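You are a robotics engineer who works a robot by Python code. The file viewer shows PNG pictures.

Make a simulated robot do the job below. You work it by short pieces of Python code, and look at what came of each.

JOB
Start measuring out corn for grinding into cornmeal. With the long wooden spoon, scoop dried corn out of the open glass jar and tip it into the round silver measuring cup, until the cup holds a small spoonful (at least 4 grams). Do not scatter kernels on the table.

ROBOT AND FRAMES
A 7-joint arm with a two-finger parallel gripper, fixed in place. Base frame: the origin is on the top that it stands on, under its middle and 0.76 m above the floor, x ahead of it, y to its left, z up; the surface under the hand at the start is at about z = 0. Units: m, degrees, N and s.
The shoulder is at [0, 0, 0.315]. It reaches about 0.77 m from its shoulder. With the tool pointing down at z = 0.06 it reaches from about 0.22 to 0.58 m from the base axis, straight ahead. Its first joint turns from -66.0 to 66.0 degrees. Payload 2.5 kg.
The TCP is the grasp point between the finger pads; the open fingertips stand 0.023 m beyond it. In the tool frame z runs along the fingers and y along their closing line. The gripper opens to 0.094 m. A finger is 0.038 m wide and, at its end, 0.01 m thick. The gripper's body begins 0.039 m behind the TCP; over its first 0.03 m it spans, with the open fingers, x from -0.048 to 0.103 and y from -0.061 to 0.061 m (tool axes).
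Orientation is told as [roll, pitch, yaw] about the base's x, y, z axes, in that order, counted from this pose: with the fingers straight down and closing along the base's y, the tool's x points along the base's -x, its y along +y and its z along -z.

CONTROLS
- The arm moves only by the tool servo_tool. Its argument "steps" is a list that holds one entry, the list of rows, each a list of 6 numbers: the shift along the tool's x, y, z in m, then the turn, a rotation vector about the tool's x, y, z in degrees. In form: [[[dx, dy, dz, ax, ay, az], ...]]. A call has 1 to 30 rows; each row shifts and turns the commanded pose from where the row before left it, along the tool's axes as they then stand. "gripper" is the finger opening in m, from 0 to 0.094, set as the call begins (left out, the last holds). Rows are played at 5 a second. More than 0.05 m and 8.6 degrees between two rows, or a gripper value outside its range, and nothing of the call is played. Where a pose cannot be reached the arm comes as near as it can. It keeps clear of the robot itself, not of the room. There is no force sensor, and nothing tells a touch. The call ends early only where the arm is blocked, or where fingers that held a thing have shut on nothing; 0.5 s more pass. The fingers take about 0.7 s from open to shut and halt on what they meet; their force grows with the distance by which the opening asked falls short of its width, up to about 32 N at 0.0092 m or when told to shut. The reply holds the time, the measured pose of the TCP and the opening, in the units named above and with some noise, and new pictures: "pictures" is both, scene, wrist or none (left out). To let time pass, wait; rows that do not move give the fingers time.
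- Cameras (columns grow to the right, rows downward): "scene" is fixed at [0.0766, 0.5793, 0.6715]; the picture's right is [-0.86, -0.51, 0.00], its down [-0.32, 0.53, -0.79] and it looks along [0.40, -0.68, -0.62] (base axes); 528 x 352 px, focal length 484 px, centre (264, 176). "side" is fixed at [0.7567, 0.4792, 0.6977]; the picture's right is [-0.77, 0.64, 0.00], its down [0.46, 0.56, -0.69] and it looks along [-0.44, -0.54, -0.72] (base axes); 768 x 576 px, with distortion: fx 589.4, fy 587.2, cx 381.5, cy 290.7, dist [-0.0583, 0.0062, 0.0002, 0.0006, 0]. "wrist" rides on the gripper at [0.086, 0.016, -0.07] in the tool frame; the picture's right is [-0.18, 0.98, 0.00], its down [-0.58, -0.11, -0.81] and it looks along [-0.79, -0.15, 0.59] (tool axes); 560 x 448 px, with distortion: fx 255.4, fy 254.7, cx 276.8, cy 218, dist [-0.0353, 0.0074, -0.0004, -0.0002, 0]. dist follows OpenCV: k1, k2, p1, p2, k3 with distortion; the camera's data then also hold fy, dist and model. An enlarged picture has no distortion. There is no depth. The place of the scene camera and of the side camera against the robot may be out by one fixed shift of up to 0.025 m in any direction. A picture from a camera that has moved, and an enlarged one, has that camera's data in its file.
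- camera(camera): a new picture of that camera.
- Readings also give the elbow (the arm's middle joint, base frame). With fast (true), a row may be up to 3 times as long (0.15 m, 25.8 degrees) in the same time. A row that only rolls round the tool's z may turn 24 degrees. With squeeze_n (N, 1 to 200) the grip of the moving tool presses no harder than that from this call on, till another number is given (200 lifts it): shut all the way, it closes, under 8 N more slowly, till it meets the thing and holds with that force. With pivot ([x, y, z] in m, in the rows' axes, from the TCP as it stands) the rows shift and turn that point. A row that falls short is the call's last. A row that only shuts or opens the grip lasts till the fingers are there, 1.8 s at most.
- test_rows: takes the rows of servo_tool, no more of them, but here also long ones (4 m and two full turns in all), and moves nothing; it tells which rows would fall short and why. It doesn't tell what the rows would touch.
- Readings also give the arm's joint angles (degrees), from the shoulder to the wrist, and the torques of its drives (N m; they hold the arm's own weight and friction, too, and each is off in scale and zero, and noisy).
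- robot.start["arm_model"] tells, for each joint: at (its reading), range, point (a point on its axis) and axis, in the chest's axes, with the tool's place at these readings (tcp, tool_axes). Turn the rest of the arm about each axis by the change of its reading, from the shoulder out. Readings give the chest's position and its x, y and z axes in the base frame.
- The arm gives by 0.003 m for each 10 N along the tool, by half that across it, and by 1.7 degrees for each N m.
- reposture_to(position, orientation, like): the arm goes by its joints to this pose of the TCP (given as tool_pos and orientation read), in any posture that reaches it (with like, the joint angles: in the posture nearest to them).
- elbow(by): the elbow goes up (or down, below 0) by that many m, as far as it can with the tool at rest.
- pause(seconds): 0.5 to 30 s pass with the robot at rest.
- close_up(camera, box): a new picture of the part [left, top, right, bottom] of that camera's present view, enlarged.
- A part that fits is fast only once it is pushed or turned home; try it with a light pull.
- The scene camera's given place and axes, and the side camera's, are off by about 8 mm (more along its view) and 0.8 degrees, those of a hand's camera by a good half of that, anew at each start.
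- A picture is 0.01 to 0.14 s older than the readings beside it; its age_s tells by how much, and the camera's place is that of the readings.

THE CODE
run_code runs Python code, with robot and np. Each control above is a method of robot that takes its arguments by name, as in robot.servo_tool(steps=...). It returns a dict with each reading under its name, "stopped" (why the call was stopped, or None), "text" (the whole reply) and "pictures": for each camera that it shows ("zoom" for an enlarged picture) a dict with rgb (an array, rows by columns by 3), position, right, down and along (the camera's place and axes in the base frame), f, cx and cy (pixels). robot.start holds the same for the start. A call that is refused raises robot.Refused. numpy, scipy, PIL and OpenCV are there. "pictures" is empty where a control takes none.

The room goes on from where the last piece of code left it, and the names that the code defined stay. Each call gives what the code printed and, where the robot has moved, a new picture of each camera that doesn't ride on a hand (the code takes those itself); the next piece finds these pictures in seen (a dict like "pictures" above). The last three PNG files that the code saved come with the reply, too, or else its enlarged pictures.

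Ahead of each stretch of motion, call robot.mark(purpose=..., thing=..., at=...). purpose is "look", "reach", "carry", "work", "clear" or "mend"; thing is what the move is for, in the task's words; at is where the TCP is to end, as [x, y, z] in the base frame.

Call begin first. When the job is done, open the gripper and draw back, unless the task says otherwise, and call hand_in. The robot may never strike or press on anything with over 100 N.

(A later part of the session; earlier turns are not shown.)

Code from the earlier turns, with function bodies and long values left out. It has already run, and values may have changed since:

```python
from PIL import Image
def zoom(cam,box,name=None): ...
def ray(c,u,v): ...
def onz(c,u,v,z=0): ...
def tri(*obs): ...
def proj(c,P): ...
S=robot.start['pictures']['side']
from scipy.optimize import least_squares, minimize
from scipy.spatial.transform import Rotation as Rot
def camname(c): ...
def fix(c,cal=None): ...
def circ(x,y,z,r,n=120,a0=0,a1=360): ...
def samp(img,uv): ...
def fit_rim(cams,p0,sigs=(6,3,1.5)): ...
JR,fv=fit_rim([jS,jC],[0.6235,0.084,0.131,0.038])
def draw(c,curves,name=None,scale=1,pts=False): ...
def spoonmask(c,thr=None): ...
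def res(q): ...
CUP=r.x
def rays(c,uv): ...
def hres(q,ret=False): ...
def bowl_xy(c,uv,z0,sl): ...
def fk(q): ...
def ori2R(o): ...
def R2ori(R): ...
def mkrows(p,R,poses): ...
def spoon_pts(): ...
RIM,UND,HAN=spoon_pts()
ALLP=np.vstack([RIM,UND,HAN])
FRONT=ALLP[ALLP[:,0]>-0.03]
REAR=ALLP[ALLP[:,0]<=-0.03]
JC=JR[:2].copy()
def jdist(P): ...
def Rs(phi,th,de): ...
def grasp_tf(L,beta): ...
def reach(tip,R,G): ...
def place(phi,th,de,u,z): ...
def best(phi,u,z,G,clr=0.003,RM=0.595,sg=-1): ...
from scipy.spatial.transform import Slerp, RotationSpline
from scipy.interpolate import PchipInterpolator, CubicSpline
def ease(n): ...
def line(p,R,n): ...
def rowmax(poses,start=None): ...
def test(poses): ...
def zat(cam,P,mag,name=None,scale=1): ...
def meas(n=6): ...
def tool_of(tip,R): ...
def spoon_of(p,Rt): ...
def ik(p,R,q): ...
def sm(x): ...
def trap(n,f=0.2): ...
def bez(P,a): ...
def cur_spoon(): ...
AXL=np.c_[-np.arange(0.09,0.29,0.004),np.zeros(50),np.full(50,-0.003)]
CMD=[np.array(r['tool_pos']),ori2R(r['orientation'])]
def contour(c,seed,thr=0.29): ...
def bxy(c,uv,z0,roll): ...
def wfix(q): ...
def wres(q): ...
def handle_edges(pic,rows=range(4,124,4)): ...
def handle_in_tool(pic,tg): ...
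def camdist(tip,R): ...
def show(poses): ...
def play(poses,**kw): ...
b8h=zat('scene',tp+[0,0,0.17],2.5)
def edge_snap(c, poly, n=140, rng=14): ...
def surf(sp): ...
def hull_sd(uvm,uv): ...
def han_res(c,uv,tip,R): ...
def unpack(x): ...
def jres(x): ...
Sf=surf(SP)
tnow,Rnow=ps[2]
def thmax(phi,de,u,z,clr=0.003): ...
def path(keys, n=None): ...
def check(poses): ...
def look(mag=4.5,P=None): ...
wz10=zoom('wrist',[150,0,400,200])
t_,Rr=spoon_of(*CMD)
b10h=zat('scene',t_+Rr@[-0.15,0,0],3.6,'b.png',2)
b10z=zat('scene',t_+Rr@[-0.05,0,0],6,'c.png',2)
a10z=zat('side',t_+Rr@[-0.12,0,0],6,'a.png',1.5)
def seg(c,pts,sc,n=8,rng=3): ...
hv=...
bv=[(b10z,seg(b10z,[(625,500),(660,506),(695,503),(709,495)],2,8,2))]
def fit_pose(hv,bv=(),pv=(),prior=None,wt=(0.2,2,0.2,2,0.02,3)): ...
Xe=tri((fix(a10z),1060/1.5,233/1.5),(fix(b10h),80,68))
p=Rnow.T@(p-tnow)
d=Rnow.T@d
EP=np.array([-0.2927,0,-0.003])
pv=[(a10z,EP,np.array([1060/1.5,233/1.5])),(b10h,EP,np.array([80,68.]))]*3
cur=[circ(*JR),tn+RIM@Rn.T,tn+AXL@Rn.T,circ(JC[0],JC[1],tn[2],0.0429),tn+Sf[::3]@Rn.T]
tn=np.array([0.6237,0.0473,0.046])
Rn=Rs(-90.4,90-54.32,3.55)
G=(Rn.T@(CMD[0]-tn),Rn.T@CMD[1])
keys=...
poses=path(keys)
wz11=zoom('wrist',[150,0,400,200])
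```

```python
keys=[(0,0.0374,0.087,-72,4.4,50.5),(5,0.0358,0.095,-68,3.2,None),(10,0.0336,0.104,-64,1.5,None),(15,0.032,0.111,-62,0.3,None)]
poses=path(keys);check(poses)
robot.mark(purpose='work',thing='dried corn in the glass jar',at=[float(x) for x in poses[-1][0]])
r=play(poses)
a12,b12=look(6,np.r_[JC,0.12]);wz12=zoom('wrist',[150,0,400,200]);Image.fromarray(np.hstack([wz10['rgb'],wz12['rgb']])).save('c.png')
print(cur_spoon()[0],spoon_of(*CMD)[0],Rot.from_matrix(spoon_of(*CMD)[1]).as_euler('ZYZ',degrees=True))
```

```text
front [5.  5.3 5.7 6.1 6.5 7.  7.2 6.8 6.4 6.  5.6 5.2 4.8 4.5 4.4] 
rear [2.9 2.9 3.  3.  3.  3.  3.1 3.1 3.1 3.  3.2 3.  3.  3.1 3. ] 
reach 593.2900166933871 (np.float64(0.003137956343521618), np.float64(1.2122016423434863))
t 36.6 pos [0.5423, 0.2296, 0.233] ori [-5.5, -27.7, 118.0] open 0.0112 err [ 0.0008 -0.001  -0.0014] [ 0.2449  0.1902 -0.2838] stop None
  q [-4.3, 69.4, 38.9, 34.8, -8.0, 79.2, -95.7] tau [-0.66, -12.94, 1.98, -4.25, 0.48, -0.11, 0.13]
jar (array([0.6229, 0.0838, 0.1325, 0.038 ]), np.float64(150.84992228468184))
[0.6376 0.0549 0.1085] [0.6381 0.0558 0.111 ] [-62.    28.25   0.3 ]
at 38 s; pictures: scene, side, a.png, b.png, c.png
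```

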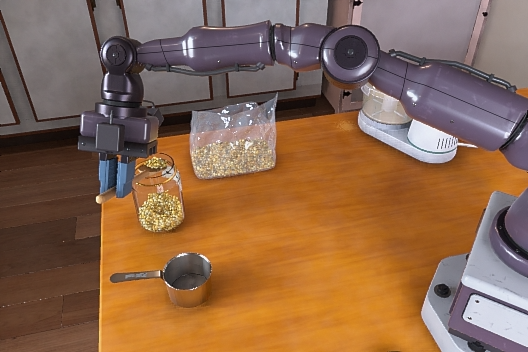

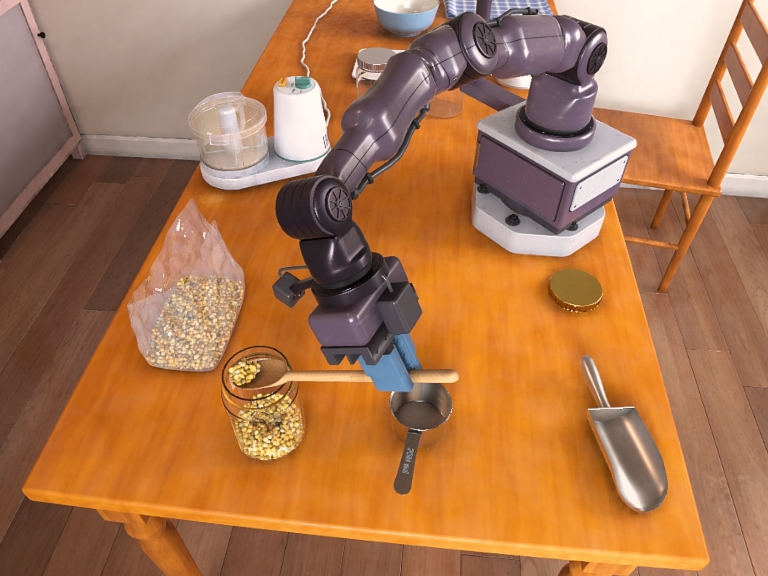

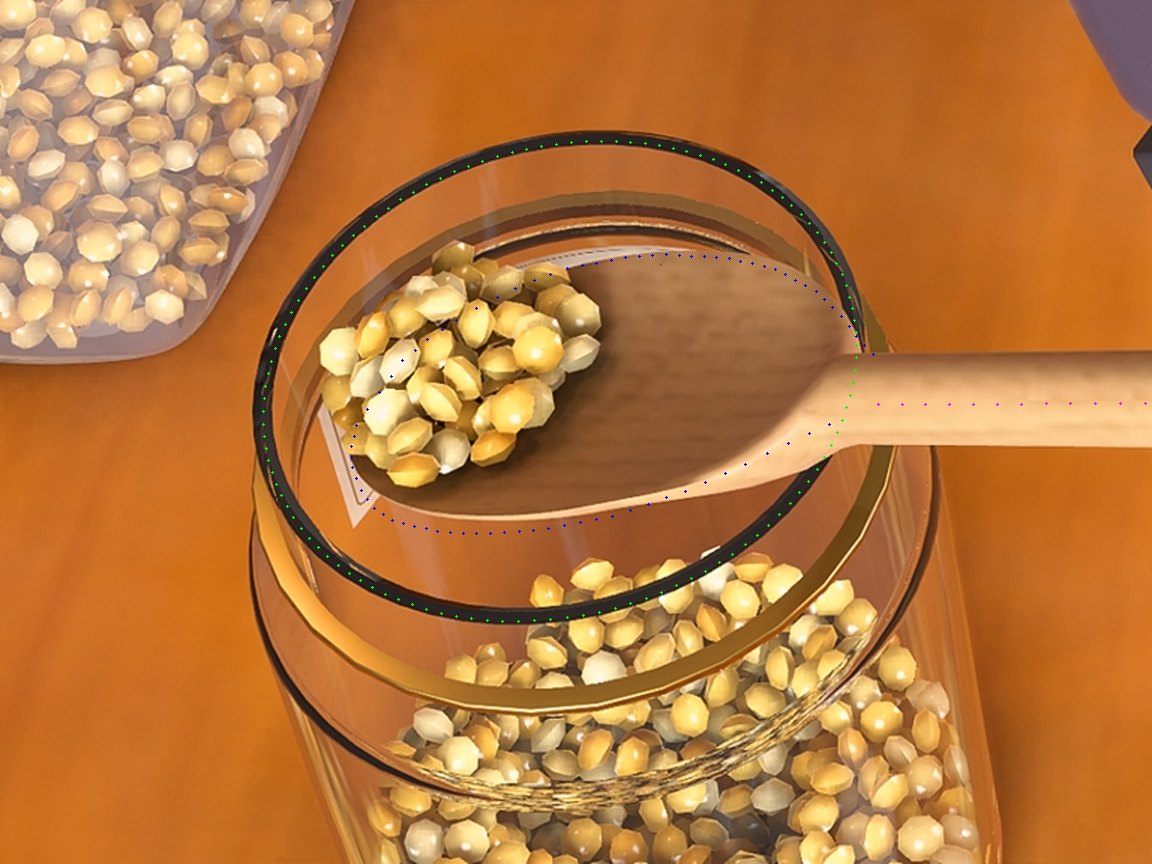

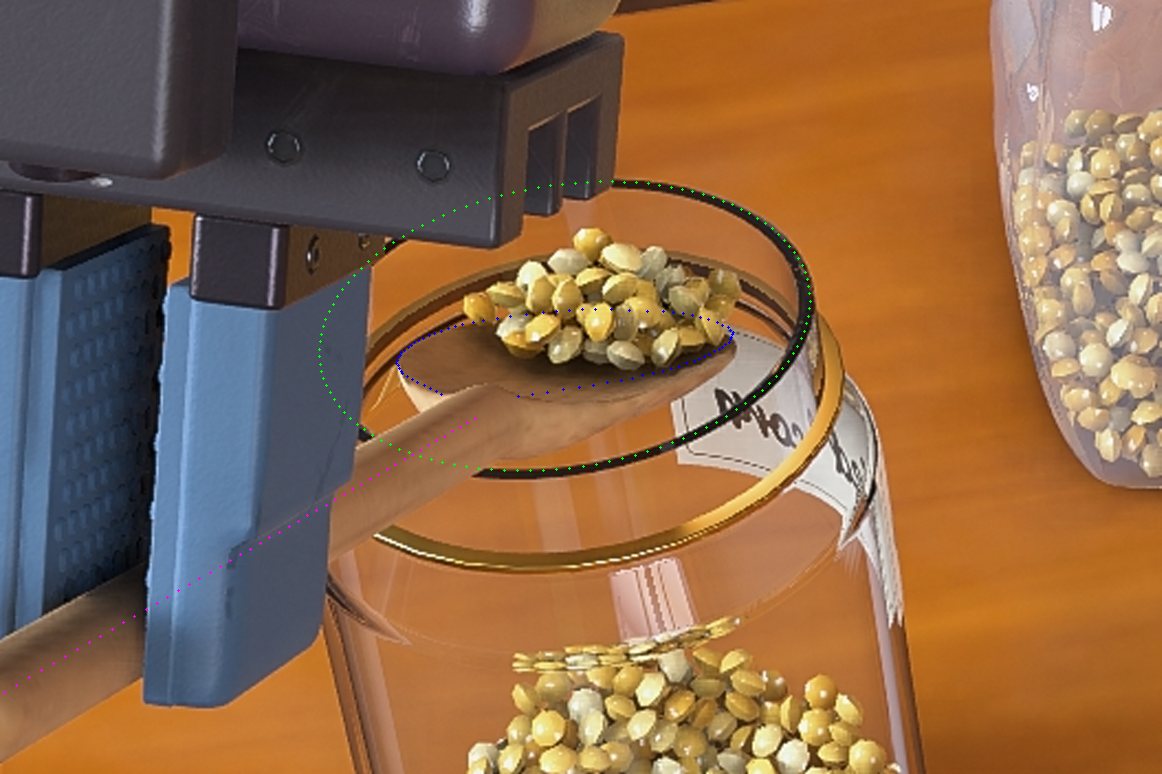

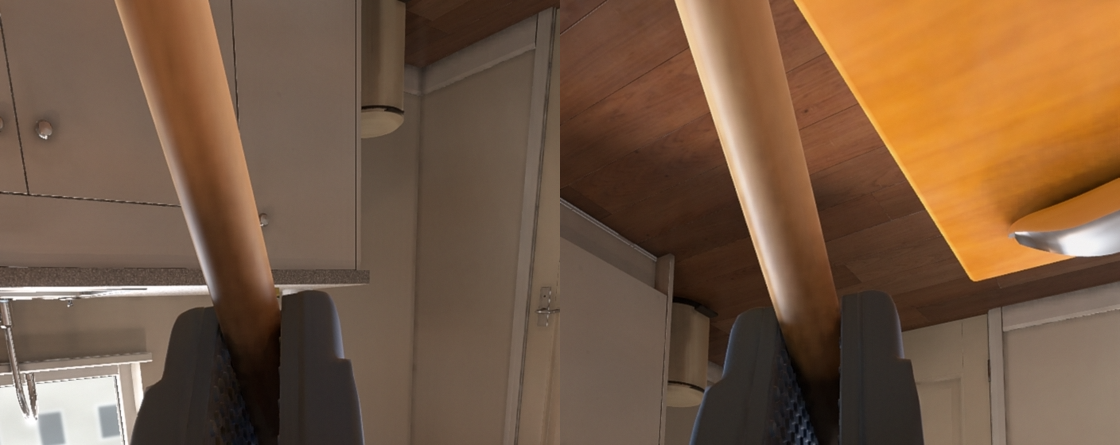

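```python
t_,Rr=spoon_of(*CMD)
ax0=t_+Rr@[0,0,-0.003];Rn=Rr@Rot.from_euler('x',3,degrees=True).as_matrix();tn=ax0-Rn@[0,0,-0.003]
G_a=G;G_b=(Rn.T@(CMD[0]-tn),Rn.T@CMD[1])
keys=[(0,0.032,0.111,-62,0.3,61.75),(6,0.0295,0.121,-61,0,thmax(-61,0,0.0295,0.121,0.0038)),(12,0.0245,0.132,-60,0,thmax(-60,0,0.0245,0.132,0.0045)),(19,0.019,0.148,-59,0,89),(27,0.017,0.162,-58,0,99)]
pa=path(keys);G=G_b;pb=path(keys);poses=[]
for i,((p1,R1),(p2,R2)) in enumerate(zip(pa,pb)):
    a=sm((i+1)/14);poses.append((p1+(p2-p1)*a,Slerp([0,1],Rot.from_matrix([R1,R2]))(a).as_matrix()))
check(poses);test(poses)
print([round(90-Rot.from_matrix(spoon_of(*p)[1]).as_euler('ZYX',degrees=True)[1],1) for p in poses])
t2,R2=spoon_of(*poses[-1]);print('tcp',poses[-1][0],'handle end',t2+R2@EP,'fingertip',poses[-1][0]+poses[-1][1]@[-0.019,0,0.023])
```

```text
front [ 4.2  4.4  4.8  5.4  5.9  6.5  7.2  7.9  8.8  9.7 10.6 11.5 12.5 13.9
 15.6 17.  17.6 18.3 18.9 19.7 20.6 21.7 22.7 23.7 24.6 25.2 25.4] 
rear [3.  3.  3.2 3.4 3.6 3.8 3.8 4.1 4.1 4.3 4.4 4.5 4.6 4.4 4.2 4.  4.  4.1
 4.3 4.8 5.4 6.1 6.8 7.4 7.9 8.3 8.4] 
reach 588.7215676638027 (np.float64(0.007893365648883578), np.float64(2.430895165536036))
every row is in reach
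[np.float64(62.0), np.float64(62.7), np.float64(63.8), np.float64(65.0), np.float64(66.2), np.float64(67.3), np.float64(68.3), np.float64(69.4), np.float64(70.4), np.float64(71.5), np.float64(72.7), np.float64(74.1), np.float64(75.8), np.float64(77.9), np.float64(80.2), np.float64(82.7), np.float64(85.0), np.float64(87.2), np.float64(89.0), np.float64(90.6), np.float64(92.3), np.float64(94.0), np.float64(95.6), np.float64(97.0), np.float64(98.0), np.float64(98.7), np.float64(99.0)]
tcp [0.5073 0.2672 0.1395] handle end [0.4791 0.3143 0.1132] fingertip [0.5002 0.2802 0.1136]
at 38 s; pictures: scene, side
```

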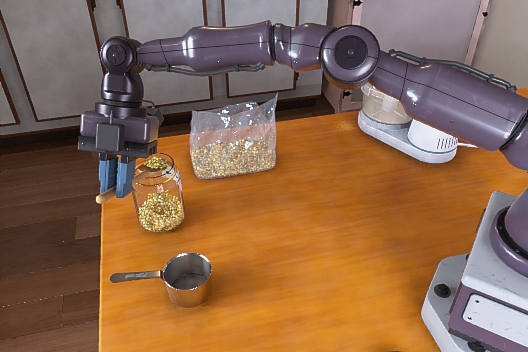

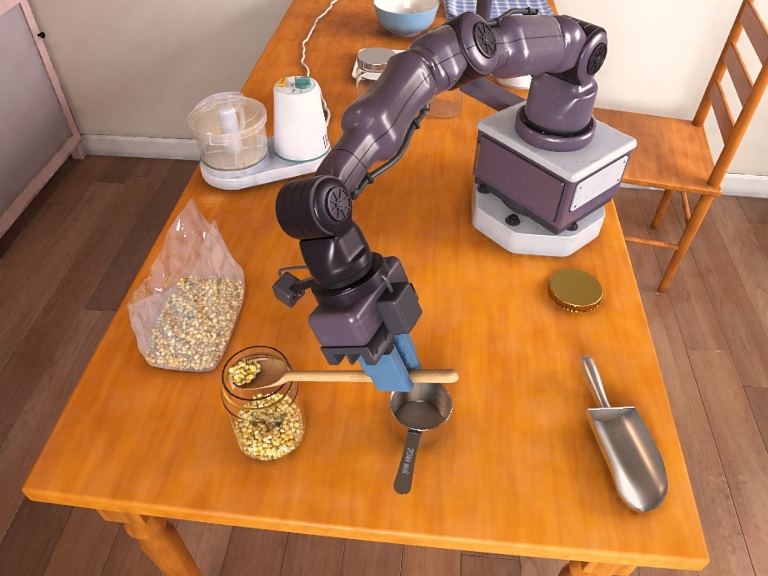

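```python
robot.mark(purpose='work',thing='dried corn in the glass jar',at=[float(x) for x in poses[-1][0]])
r=play(poses)
a13,b13=look(6,np.r_[JC,0.14]);wz13=zoom('wrist',[150,0,400,200]);Image.fromarray(np.hstack([wz10['rgb'],wz13['rgb']])).save('c.png')
print(cur_spoon()[0],spoon_of(*CMD)[0])
```

```text
t 43.1 pos [0.5085, 0.2678, 0.1395] ori [-2.4, 9.8, 121.9] open 0.0112 err [0.0012 0.0006 0.    ] [ 0.0429  0.036  -0.1226] stop None
  q [-22.6, 66.5, 18.9, 50.9, -30.1, 64.2, -78.6] tau [-0.38, -12.01, 0.66, -5.11, -0.27, 0.09, 0.12]
jar (array([0.6236, 0.0826, 0.1313, 0.0375]), np.float64(210.5700426173998))
[0.6329 0.0699 0.1618] [0.632  0.0696 0.162 ]
at 43 s; pictures: scene, side, a.png, b.png, c.png
```

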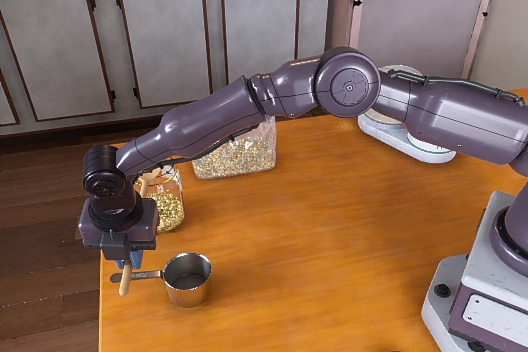

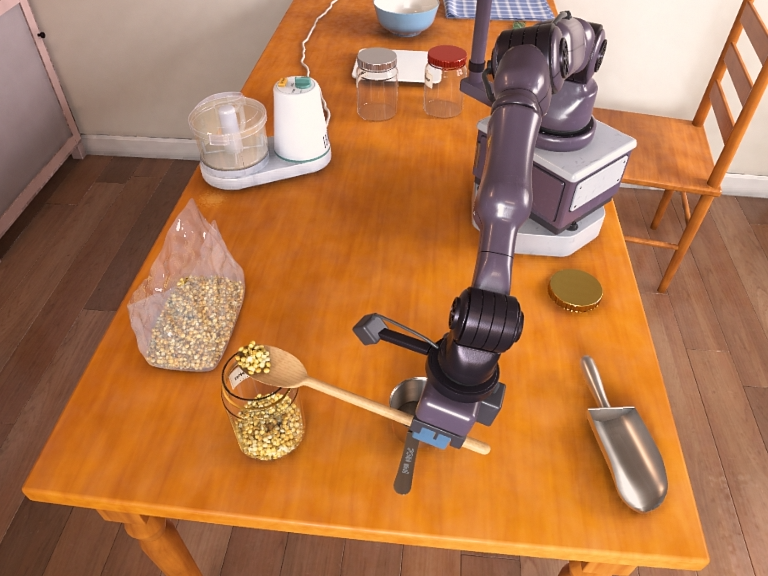

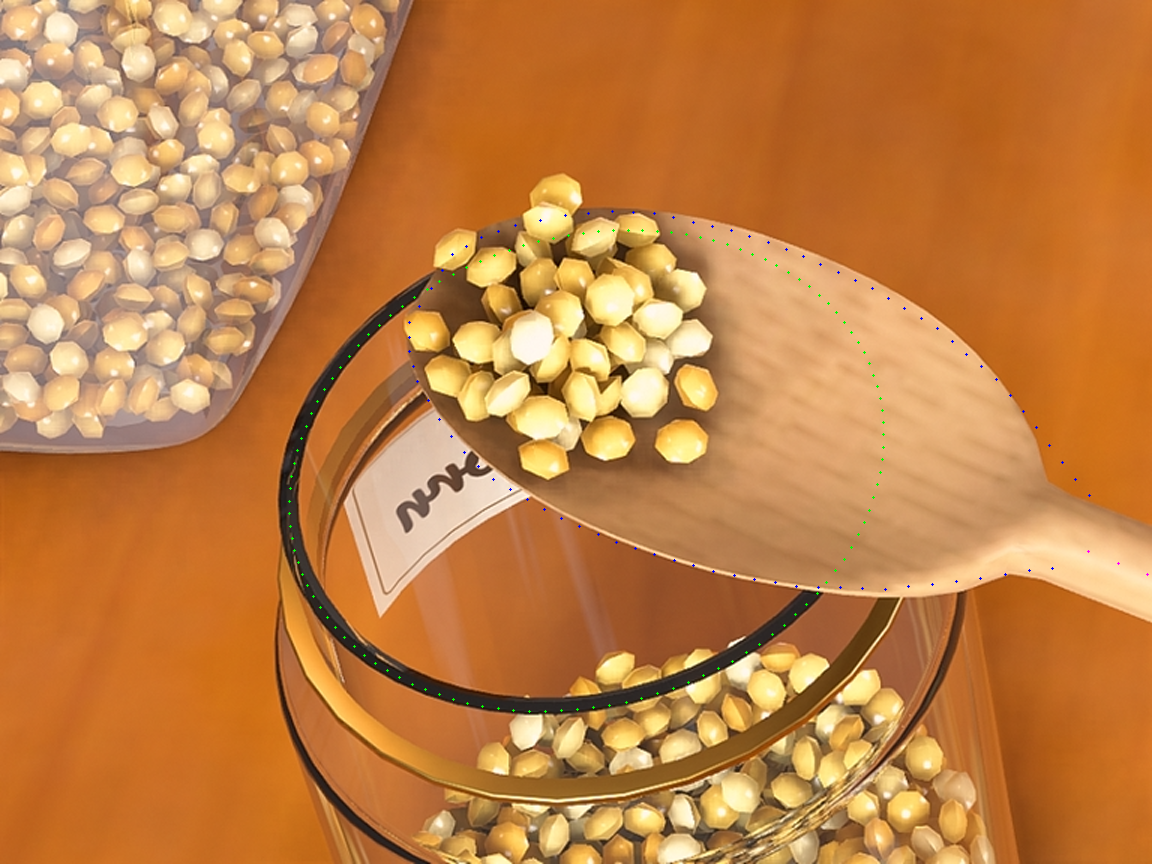

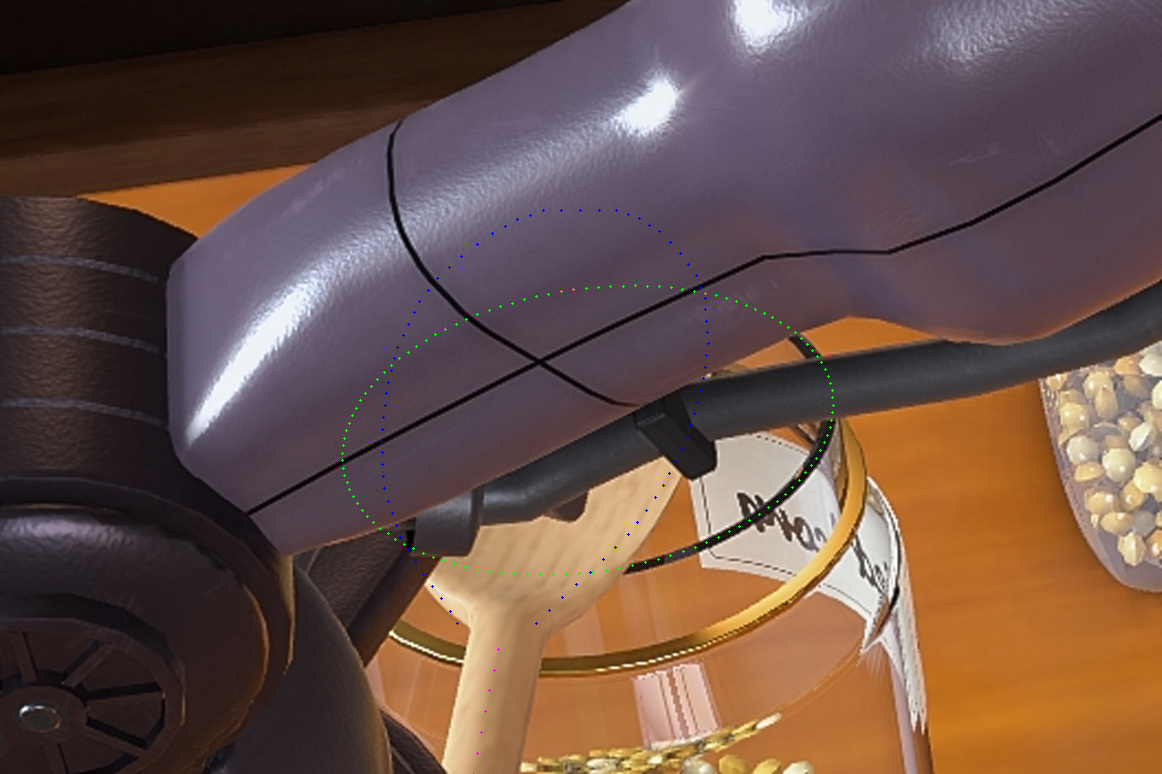

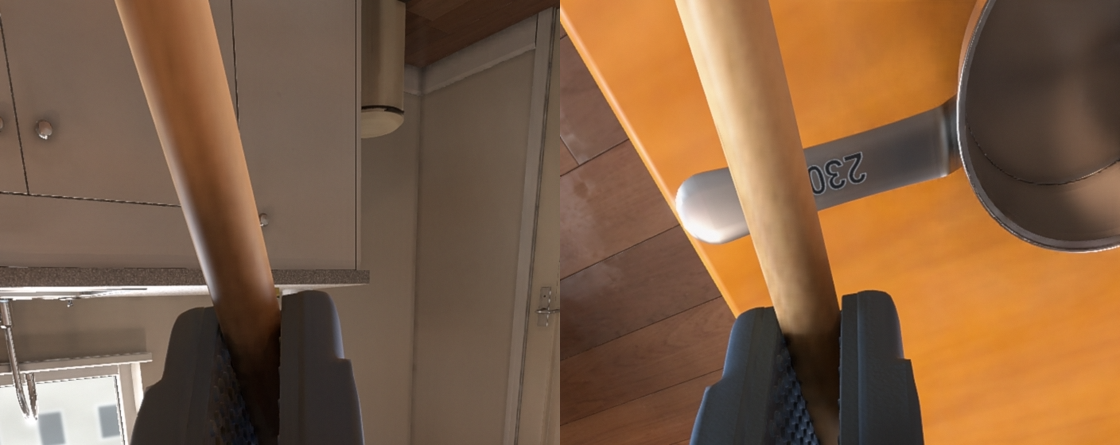

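```python
CC=CUP[:2].copy();CPROF=np.array([(0.0388,0.0488),(0.0372,0.046),(0.0352,0.001),(0,0.001)])
def cdist(P):
    Q=np.c_[np.hypot(P[:,0]-CC[0],P[:,1]-CC[1]),P[:,2]];D=[]
    for a,b in zip(CPROF[:-1],CPROF[1:]):
        t=np.clip((Q-a)@(b-a)/((b-a)@(b-a)),0,1);D.append(np.linalg.norm(Q-a-t[:,None]*(b-a),axis=1))
    return np.min(D,0)-0.001
def Rz(psi,th,roll): return Rot.from_euler('ZYX',[psi,90-th,roll],degrees=True).as_matrix()
def hv_(psi): return np.array([np.cos(np.radians(psi)),np.sin(np.radians(psi)),0])
print('scoop',[onz(fix(S),u,v,z) for u,v,z in((587,357,0.02),(611,408,0.03),(646,510,0.005))])
def carry_to_cup(n=30):
    t0,R_=spoon_of(*CMD);e=Rot.from_matrix(R_).as_euler('ZYX',degrees=True);t1=np.r_[CC,0.073]+0.014*hv_(-62);out=[]
    for i,a in enumerate(trap(n,0.3)):
        k=(i+1)/n
        tip=bez([t0,t0+(t1-t0)*[0.55,0.55,-0.03],t0+(t1-t0)*[0.85,0.85,0.55],t1],a)
        th=90-e[1]+(101-90+e[1])*sm(k/0.2)-10*sm((k-0.55)/0.45)
        out.append(tool_of(tip,Rz(e[0]+(-62-e[0])*a,th,e[2]+(-5-e[2])*sm(k/0.2))))
    return out
poses=carry_to_cup();test(poses);print(rowmax(poses))
for p,R in poses:
    t2,R2=spoon_of(p,R);X=t2+ALLP@R2.T;print(t2,p,round(1000*np.abs(jdist(X)).min()),round(1000*cdist(X).min()),round(reach(t2,R2,G),3),round((t2+R2@EP)[2],3))
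zoom('side',[520,340,760,520],'a.png');
```

```text
scoop [array([0.2164, 0.2783, 0.02  ]), array([0.269 , 0.3538, 0.03  ]), array([0.3375, 0.463 , 0.005 ])]
every row is in reach
(np.float64(0.011230865879656243), np.float64(1.316094080937072))
[0.631  0.0703 0.162 ] [0.5064 0.2679 0.1389] 8 79 0.566 0.113
[0.6281 0.0724 0.1621] [0.504  0.2701 0.1375] 9 78 0.567 0.111
[0.6235 0.0757 0.1621] [0.4999 0.2736 0.1355] 9 75 0.569 0.108
[0.6172 0.0802 0.1619] [0.4944 0.2782 0.1334] 10 73 0.571 0.106
[0.6097 0.0856 0.1615] [0.4876 0.2838 0.1315] 11 71 0.571 0.103
[0.6013 0.0916 0.1607] [0.4798 0.2901 0.13  ] 13 70 0.57 0.102
[0.5924 0.0981 0.1594] [0.4714 0.2969 0.1287] 16 70 0.567 0.101
[0.5832 0.1047 0.1575] [0.4627 0.3039 0.1269] 19 69 0.564 0.099
[0.5741 0.1112 0.1552] [0.4542 0.3108 0.1246] 25 68 0.562 0.096
[0.5653 0.1175 0.1524] [0.4461 0.3174 0.1218] 31 66 0.56 0.094
[0.557  0.1235 0.1493] [0.4383 0.3237 0.1187] 39 64 0.558 0.091
[0.549  0.1292 0.1458] [0.431  0.3298 0.1152] 47 62 0.557 0.087
[0.5414 0.1347 0.142 ] [0.424  0.3356 0.1114] 55 59 0.556 0.083
[0.5342 0.1399 0.1379] [0.4174 0.3412 0.1073] 63 56 0.555 0.079
[0.5274 0.1448 0.1335] [0.4111 0.3464 0.1029] 71 53 0.554 0.075
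[0.5208 0.1495 0.1289] [0.4052 0.3515 0.0983] 81 49 0.554 0.07
[0.5147 0.1539 0.1241] [0.3996 0.3563 0.0936] 87 46 0.554 0.066
[0.5088 0.1581 0.1191] [0.3943 0.3609 0.0899] 93 42 0.554 0.062
[0.5033 0.1621 0.114 ] [0.3893 0.3655 0.087 ] 98 39 0.553 0.06
[0.4981 0.1658 0.1088] [0.3845 0.3698 0.0849] 104 36 0.553 0.058
[0.4933 0.1693 0.1035] [0.3801 0.374  0.0834] 110 33 0.552 0.058
[0.4887 0.1726 0.0981] [0.376  0.3779 0.0823] 115 29 0.551 0.058
[0.4846 0.1755 0.0929] [0.3723 0.3814 0.0816] 120 25 0.551 0.058
[0.481  0.1781 0.0881] [0.3692 0.3845 0.0812] 125 21 0.55 0.059
[0.4779 0.1803 0.0837] [0.3665 0.387  0.0813] 129 18 0.549 0.06
[0.4754 0.1821 0.08  ] [0.3645 0.3891 0.0816] 132 15 0.548 0.061
[0.4734 0.1835 0.077 ] [0.3629 0.3906 0.0821] 134 13 0.547 0.062
[0.4721 0.1845 0.0748] [0.3618 0.3917 0.0826] 136 12 0.546 0.064
[0.4713 0.1851 0.0734] [0.3612 0.3923 0.0831] 137 11 0.546 0.065
[0.471  0.1853 0.073 ] [0.361  0.3925 0.0833] 137 10 0.546 0.065
at 43 s; pictures: scene, side, a.png
```

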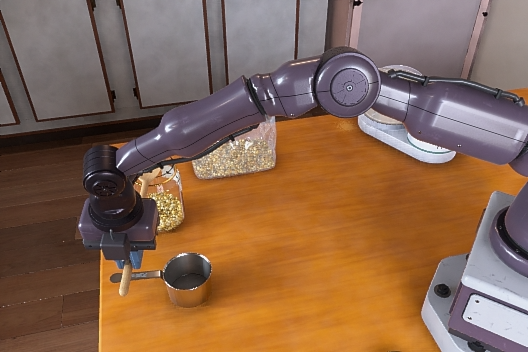

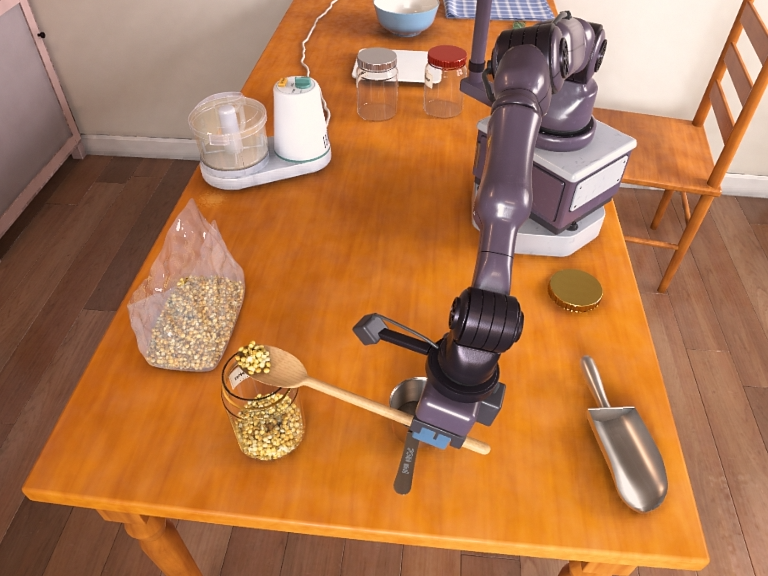

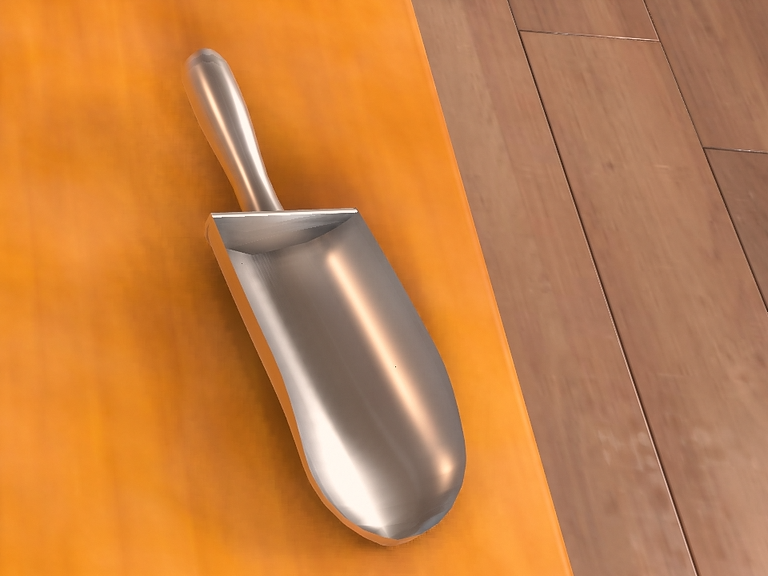

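```python
robot.mark(purpose='carry',thing='spoonful of dried corn to the measuring cup',at=[float(x) for x in poses[-1][0]])
r=play(poses)
def lookcup(mag=6):
    t_,Rr=spoon_of(*CMD);P=np.r_[CC,0.05]
    a=zat('side',P,mag);b=zat('scene',P,mag*0.8)
    cur=[circ(*CUP),t_+RIM@Rr.T,t_+AXL@Rr.T]
    draw(a,cur,'a.png',1.5);draw(b,cur,'b.png',2);return a,b
a14,b14=lookcup();print(cur_spoon()[0],spoon_of(*CMD)[0])
```

```text
t 49.4 pos [0.361, 0.3934, 0.0824] ori [2.8, 1.7, 118.2] open 0.0112 err [-0.      0.0009 -0.0009] [0.034  0.2552 0.0981] stop None
  q [-36.7, 68.6, 22.1, 59.8, -25.2, 59.0, -58.2] tau [-0.24, -12.16, 1.59, -4.62, 0.05, 0.18, 0.1]
[0.4713 0.1864 0.0715] [0.471  0.1853 0.073 ]
at 50 s; pictures: scene, side, a.png, b.png
```

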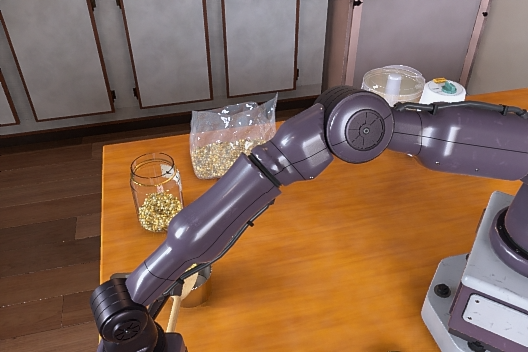

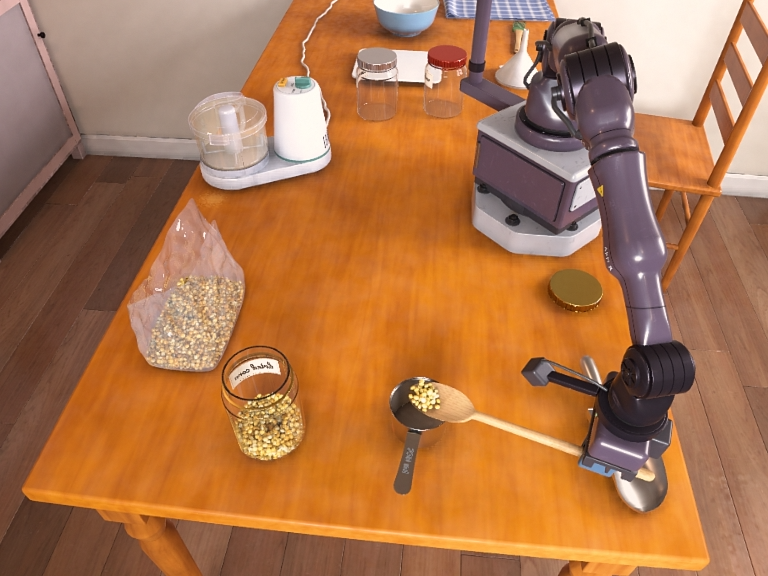

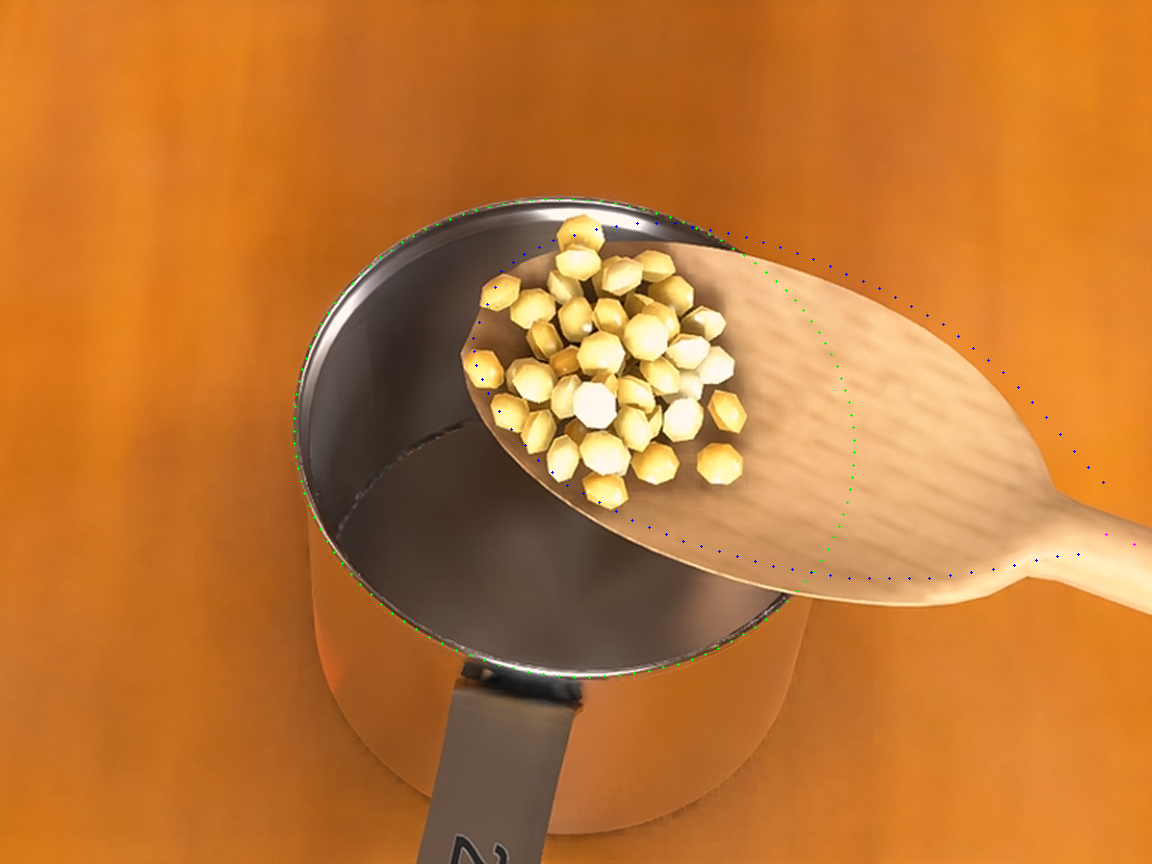

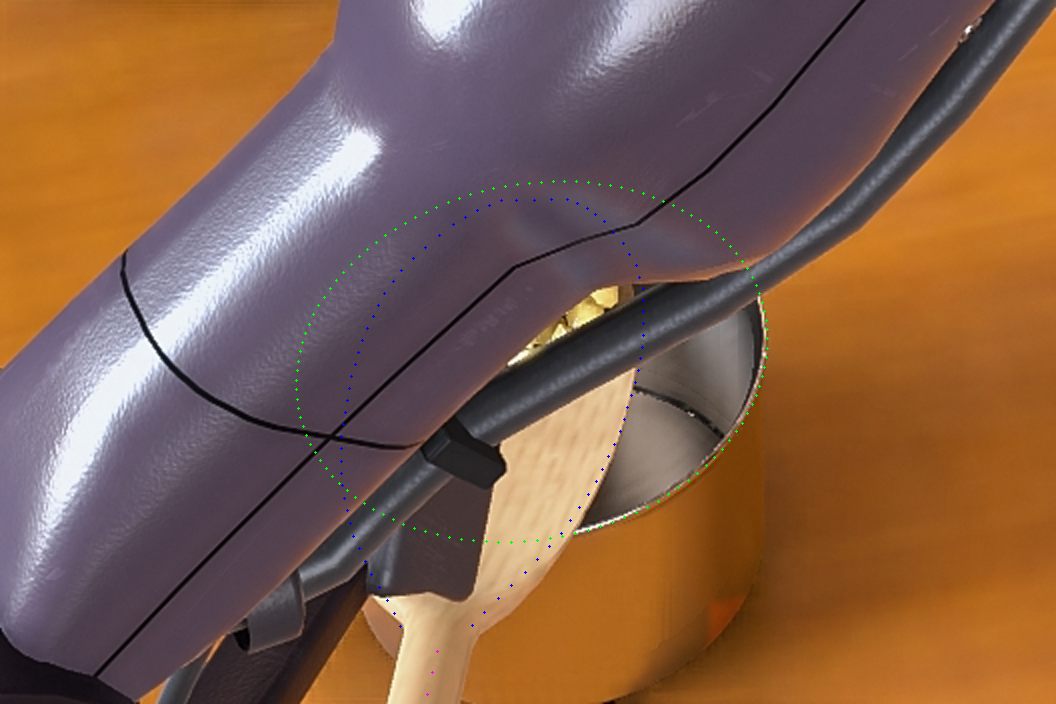

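```python
def dump_path(zend=0.027):
    K=np.array([(-3,0.014,0.073,-62,91,-5),(0,0.014,0.073,-62,91,-5),(6,0.016,0.060,-63,76,-1),(11,0.016,0.044,-65,60,0),(17,0.011,0.031,-68,44,0),(25,0.005,zend,-72,24,0),(28,0.005,zend,-72,24,0)])
    f=PchipInterpolator(K[:,0],K[:,1:]);out=[]
    for i in range(1,26):
        u,z,psi,th,ro=f(i);out.append(tool_of(np.r_[CC,z]+u*hv_(psi),Rz(psi,th,ro)))
    return out
poses=dump_path();test(poses);print(rowmax(poses))
cl=[1000*cdist(spoon_of(*p)[0]+ALLP@spoon_of(*p)[1].T).min() for p in poses];print(np.round(cl,1))
assert min(cl)>6
robot.mark(purpose='work',thing='tip the corn into the measuring cup',at=[float(x) for x in poses[-1][0]])
r=play(poses)
a15,b15=lookcup();print(cur_spoon()[0],spoon_of(*CMD)[0])
```

```text
every row is in reach
(np.float64(0.012477451493608151), np.float64(3.4368896057713862))
[10.5 10.6 10.8 11.  11.1 11.1 10.9 10.6 10.3 10.1 10.2 10.3 10.1  9.9
  9.7  9.8 10.5 11.7 12.2 12.6 12.9 13.1 13.2 13.3 13.3]
t 54.9 pos [0.439, 0.271, 0.2477] ori [-2.5, -65.3, 108.1] open 0.0112 err [-0.0005  0.0002  0.0008] [0.1534 0.031  0.0109] stop None
  q [21.6, 70.7, 65.7, 79.6, 7.6, 51.5, -96.2] tau [0.05, -8.93, 5.62, -2.55, 1.01, 0.14, 0.05]
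[0.4654 0.1937 0.0276] [0.466  0.1929 0.027 ]
at 55 s; pictures: scene, side, a.png, b.png
```

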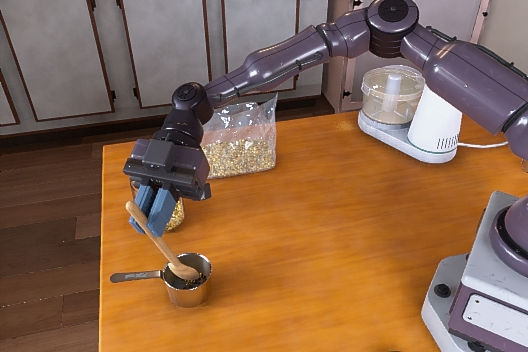

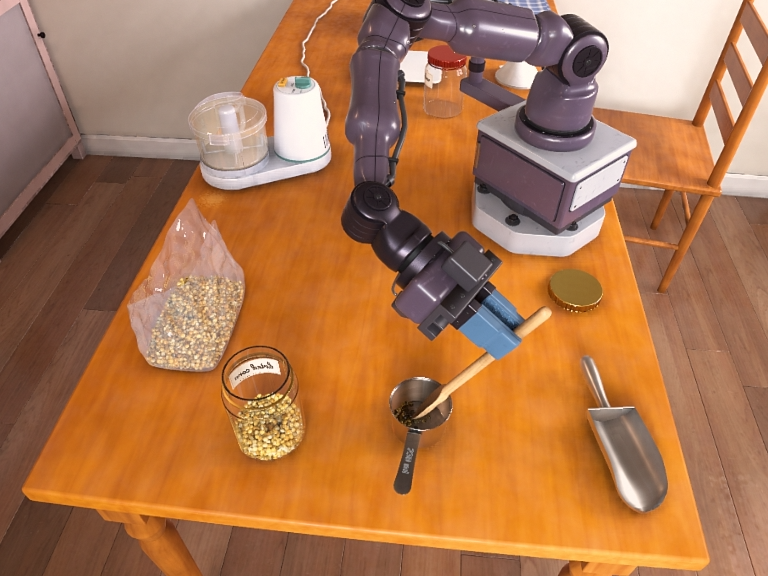

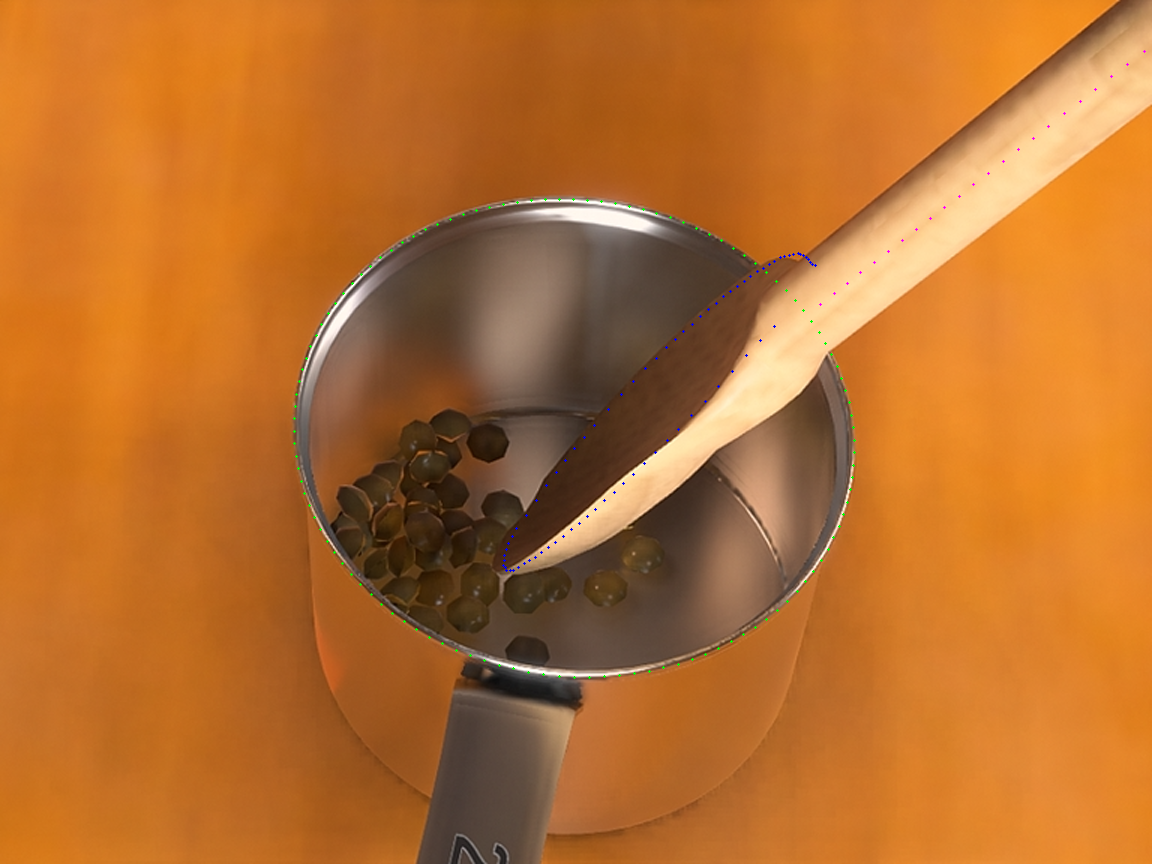

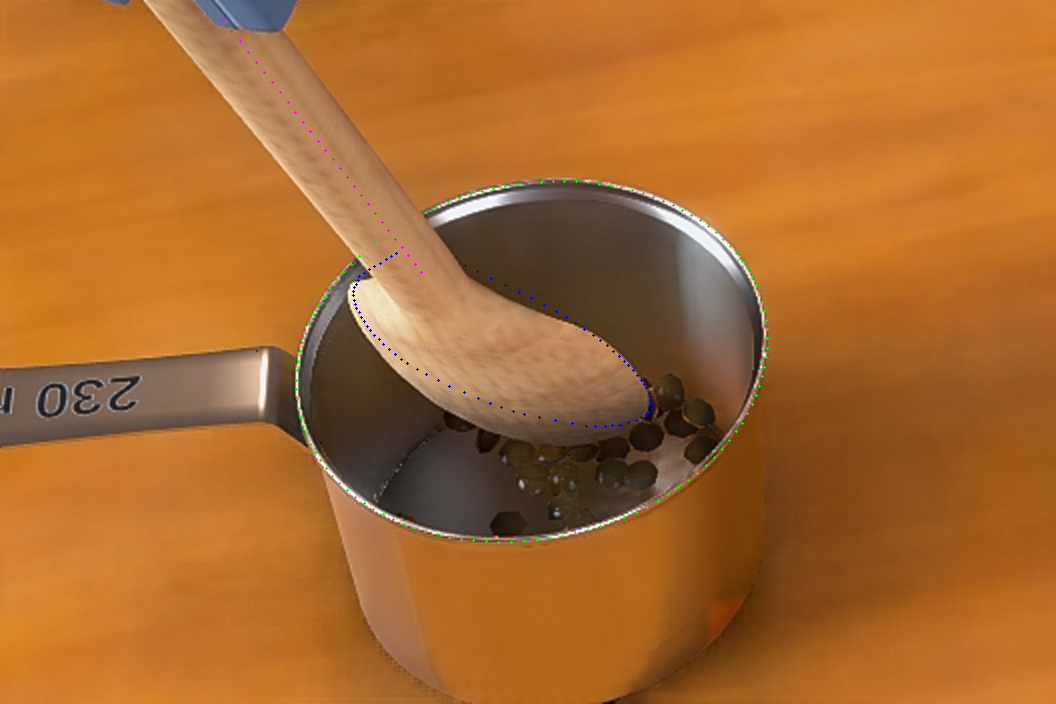

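```python
jS2=zat('side',np.r_[JC,0.05],5,'a.png',1.5)
zoom('side',[200,290,480,500],'b.png')
WP=[(-0.004,0.156,-108,0,12),(-0.0125,0.040,-102,0,None),(-0.005,0.015,-101.5,0,None),(0.008,0.011,-101,0,None),(0.021,0.0108,-100.5,0.4,None),(0.030,0.0125,-100,1,None),(0.0355,0.018,-99.5,1.5,None),(0.0378,0.028,-98,2.5,None),
    (0.038,0.046,-92,4.8,None),(0.038,0.07,-80,7.2,None),(0.0375,0.087,-68,6,None),(0.036,0.095,-63,4.2,None),(0.0338,0.104,-59,1.8,None),(0.0322,0.111,-57,0.5,None)]
for u,z,phi,de,th in WP:
    th=th or thmax(phi,de,u,z);tip,R=place(phi,th,de,u,z)
    print(u,z,phi,de,round(th,1),'front gap',round(1000*jdist(tip+FRONT@R.T).min(),1),'reach',round(reach(tip,R,G),4),'cam',round(camdist(tip,R),3))
```

```text
-0.004 0.156 -108 0 12 front gap 36.4 reach 0.5873 cam 0.162
-0.0125 0.04 -102 0 7.6 front gap 14.1 reach 0.5883 cam 0.046
-0.005 0.015 -101.5 0 9.5 front gap 17.7 reach 0.5905 cam 0.03
0.008 0.011 -101 0 15.0 front gap 19.6 reach 0.5927 cam 0.031
0.021 0.0108 -100.5 0.4 20.4 front gap 16.8 reach 0.5937 cam 0.033
0.03 0.0125 -100 1 24.2 front gap 11.7 reach 0.5936 cam 0.036
0.0355 0.018 -99.5 1.5 27.2 front gap 6.9 reach 0.594 cam 0.041
0.0378 0.028 -98 2.5 30.2 front gap 4.7 reach 0.5944 cam 0.049
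0.038 0.046 -92 4.8 34.6 front gap 4.4 reach 0.5957 cam 0.064
0.038 0.07 -80 7.2 42.5 front gap 4.3 reach 0.596 cam 0.085
0.0375 0.087 -68 6 50.4 front gap 4.8 reach 0.5958 cam 0.098
0.036 0.095 -63 4.2 53.9 front gap 6.3 reach 0.5955 cam 0.104
0.0338 0.104 -59 1.8 58.0 front gap 5.9 reach 0.5945 cam 0.11
0.0322 0.111 -57 0.5 61.9 front gap 4.3 reach 0.5905 cam 0.113
at 55 s; pictures: a.png, b.png
```

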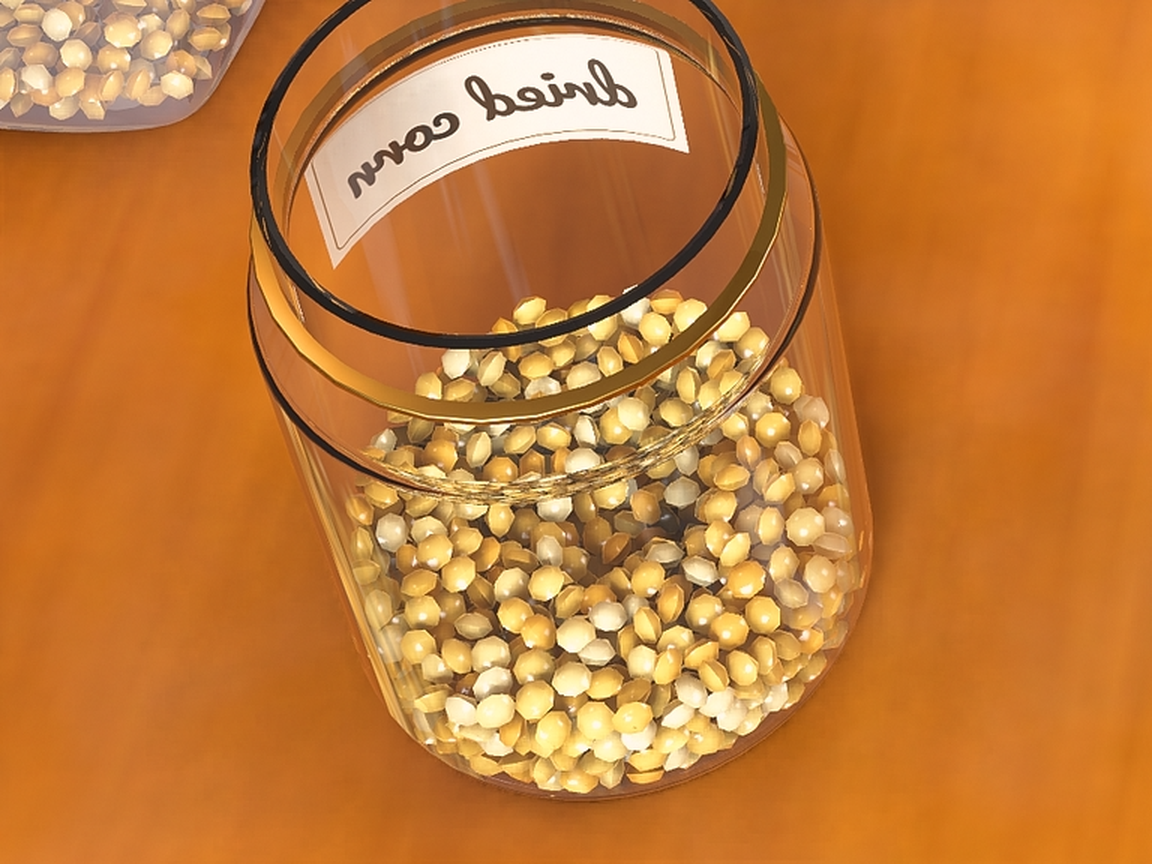

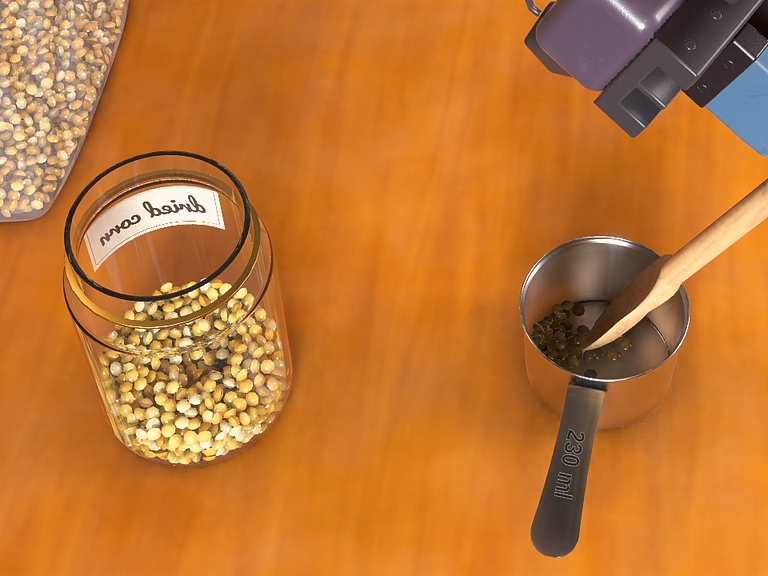

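```python
t0,R_=spoon_of(*CMD);t1,R1=place(-108,12,0,-0.005,0.14)
sl=Slerp([0,1],Rot.from_matrix([R_,R1]));poses=[]
for a in trap(18,0.25):
    tip=bez([t0,t0+[-0.005,0.01,0.13],(t0+t1)/2*[1,1,0]+[0,0,0.16],t1+[-0.008,0.005,0.05],t1],a)
    poses.append(tool_of(tip,sl(sm(a*1.1)).as_matrix()))
check(poses);test(poses)
cl=[1000*cdist(spoon_of(*p)[0]+ALLP@spoon_of(*p)[1].T).min() for p in poses];print(np.round(cl,1))
jl=[1000*np.abs(jdist(spoon_of(*p)[0]+ALLP@spoon_of(*p)[1].T)).min() for p in poses]
assert min(cl)>8 and min(jl)>15
robot.mark(purpose='carry',thing='long wooden spoon back to the glass jar',at=[float(x) for x in poses[-1][0]])
r=play(poses)
a16,b16=look(5,np.r_[JC,0.16]);print(cur_spoon()[0],spoon_of(*CMD)[0])
```

```text
front [139.4 139.5 136.6 129.1 118.9 107.6  91.6  75.6  60.4  47.5  38.1  33.4
  31.8  31.5  30.7  28.5  26.2  25.2] 
rear [143.  143.  140.  133.7 125.9 112.1  98.   84.7  73.5  65.9  62.5  61.
  58.9  55.5  50.4  44.3  39.2  37.1] 
reach 584.7429617248209 (np.float64(0.027051487427986985), np.float64(4.2248077363470244))
every row is in reach
[ 14.8  22.1  34.1  48.5  63.6  77.8  91.2 104.7 118.3 131.5 144.  155.2
 164.3 170.7 173.5 172.9 170.9 170. ]
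t 59.0 pos [0.6326, 0.1223, 0.371] ori [-2.5, -77.1, 72.0] open 0.0112 err [-0.0016  0.0002 -0.0012] [-0.0422  0.0144 -0.0909] stop None
  q [21.3, 71.9, 65.5, 39.0, 15.0, 56.8, -82.5] tau [0.05, -12.56, 4.03, -3.0, 1.06, -0.13, 0.11]
jar (array([0.6231, 0.084 , 0.1325, 0.0379]), np.float64(186.99449881501232))
[0.6228 0.0888 0.1388] [0.6246 0.0887 0.14  ]
at 59 s; pictures: scene, side, a.png, b.png
```

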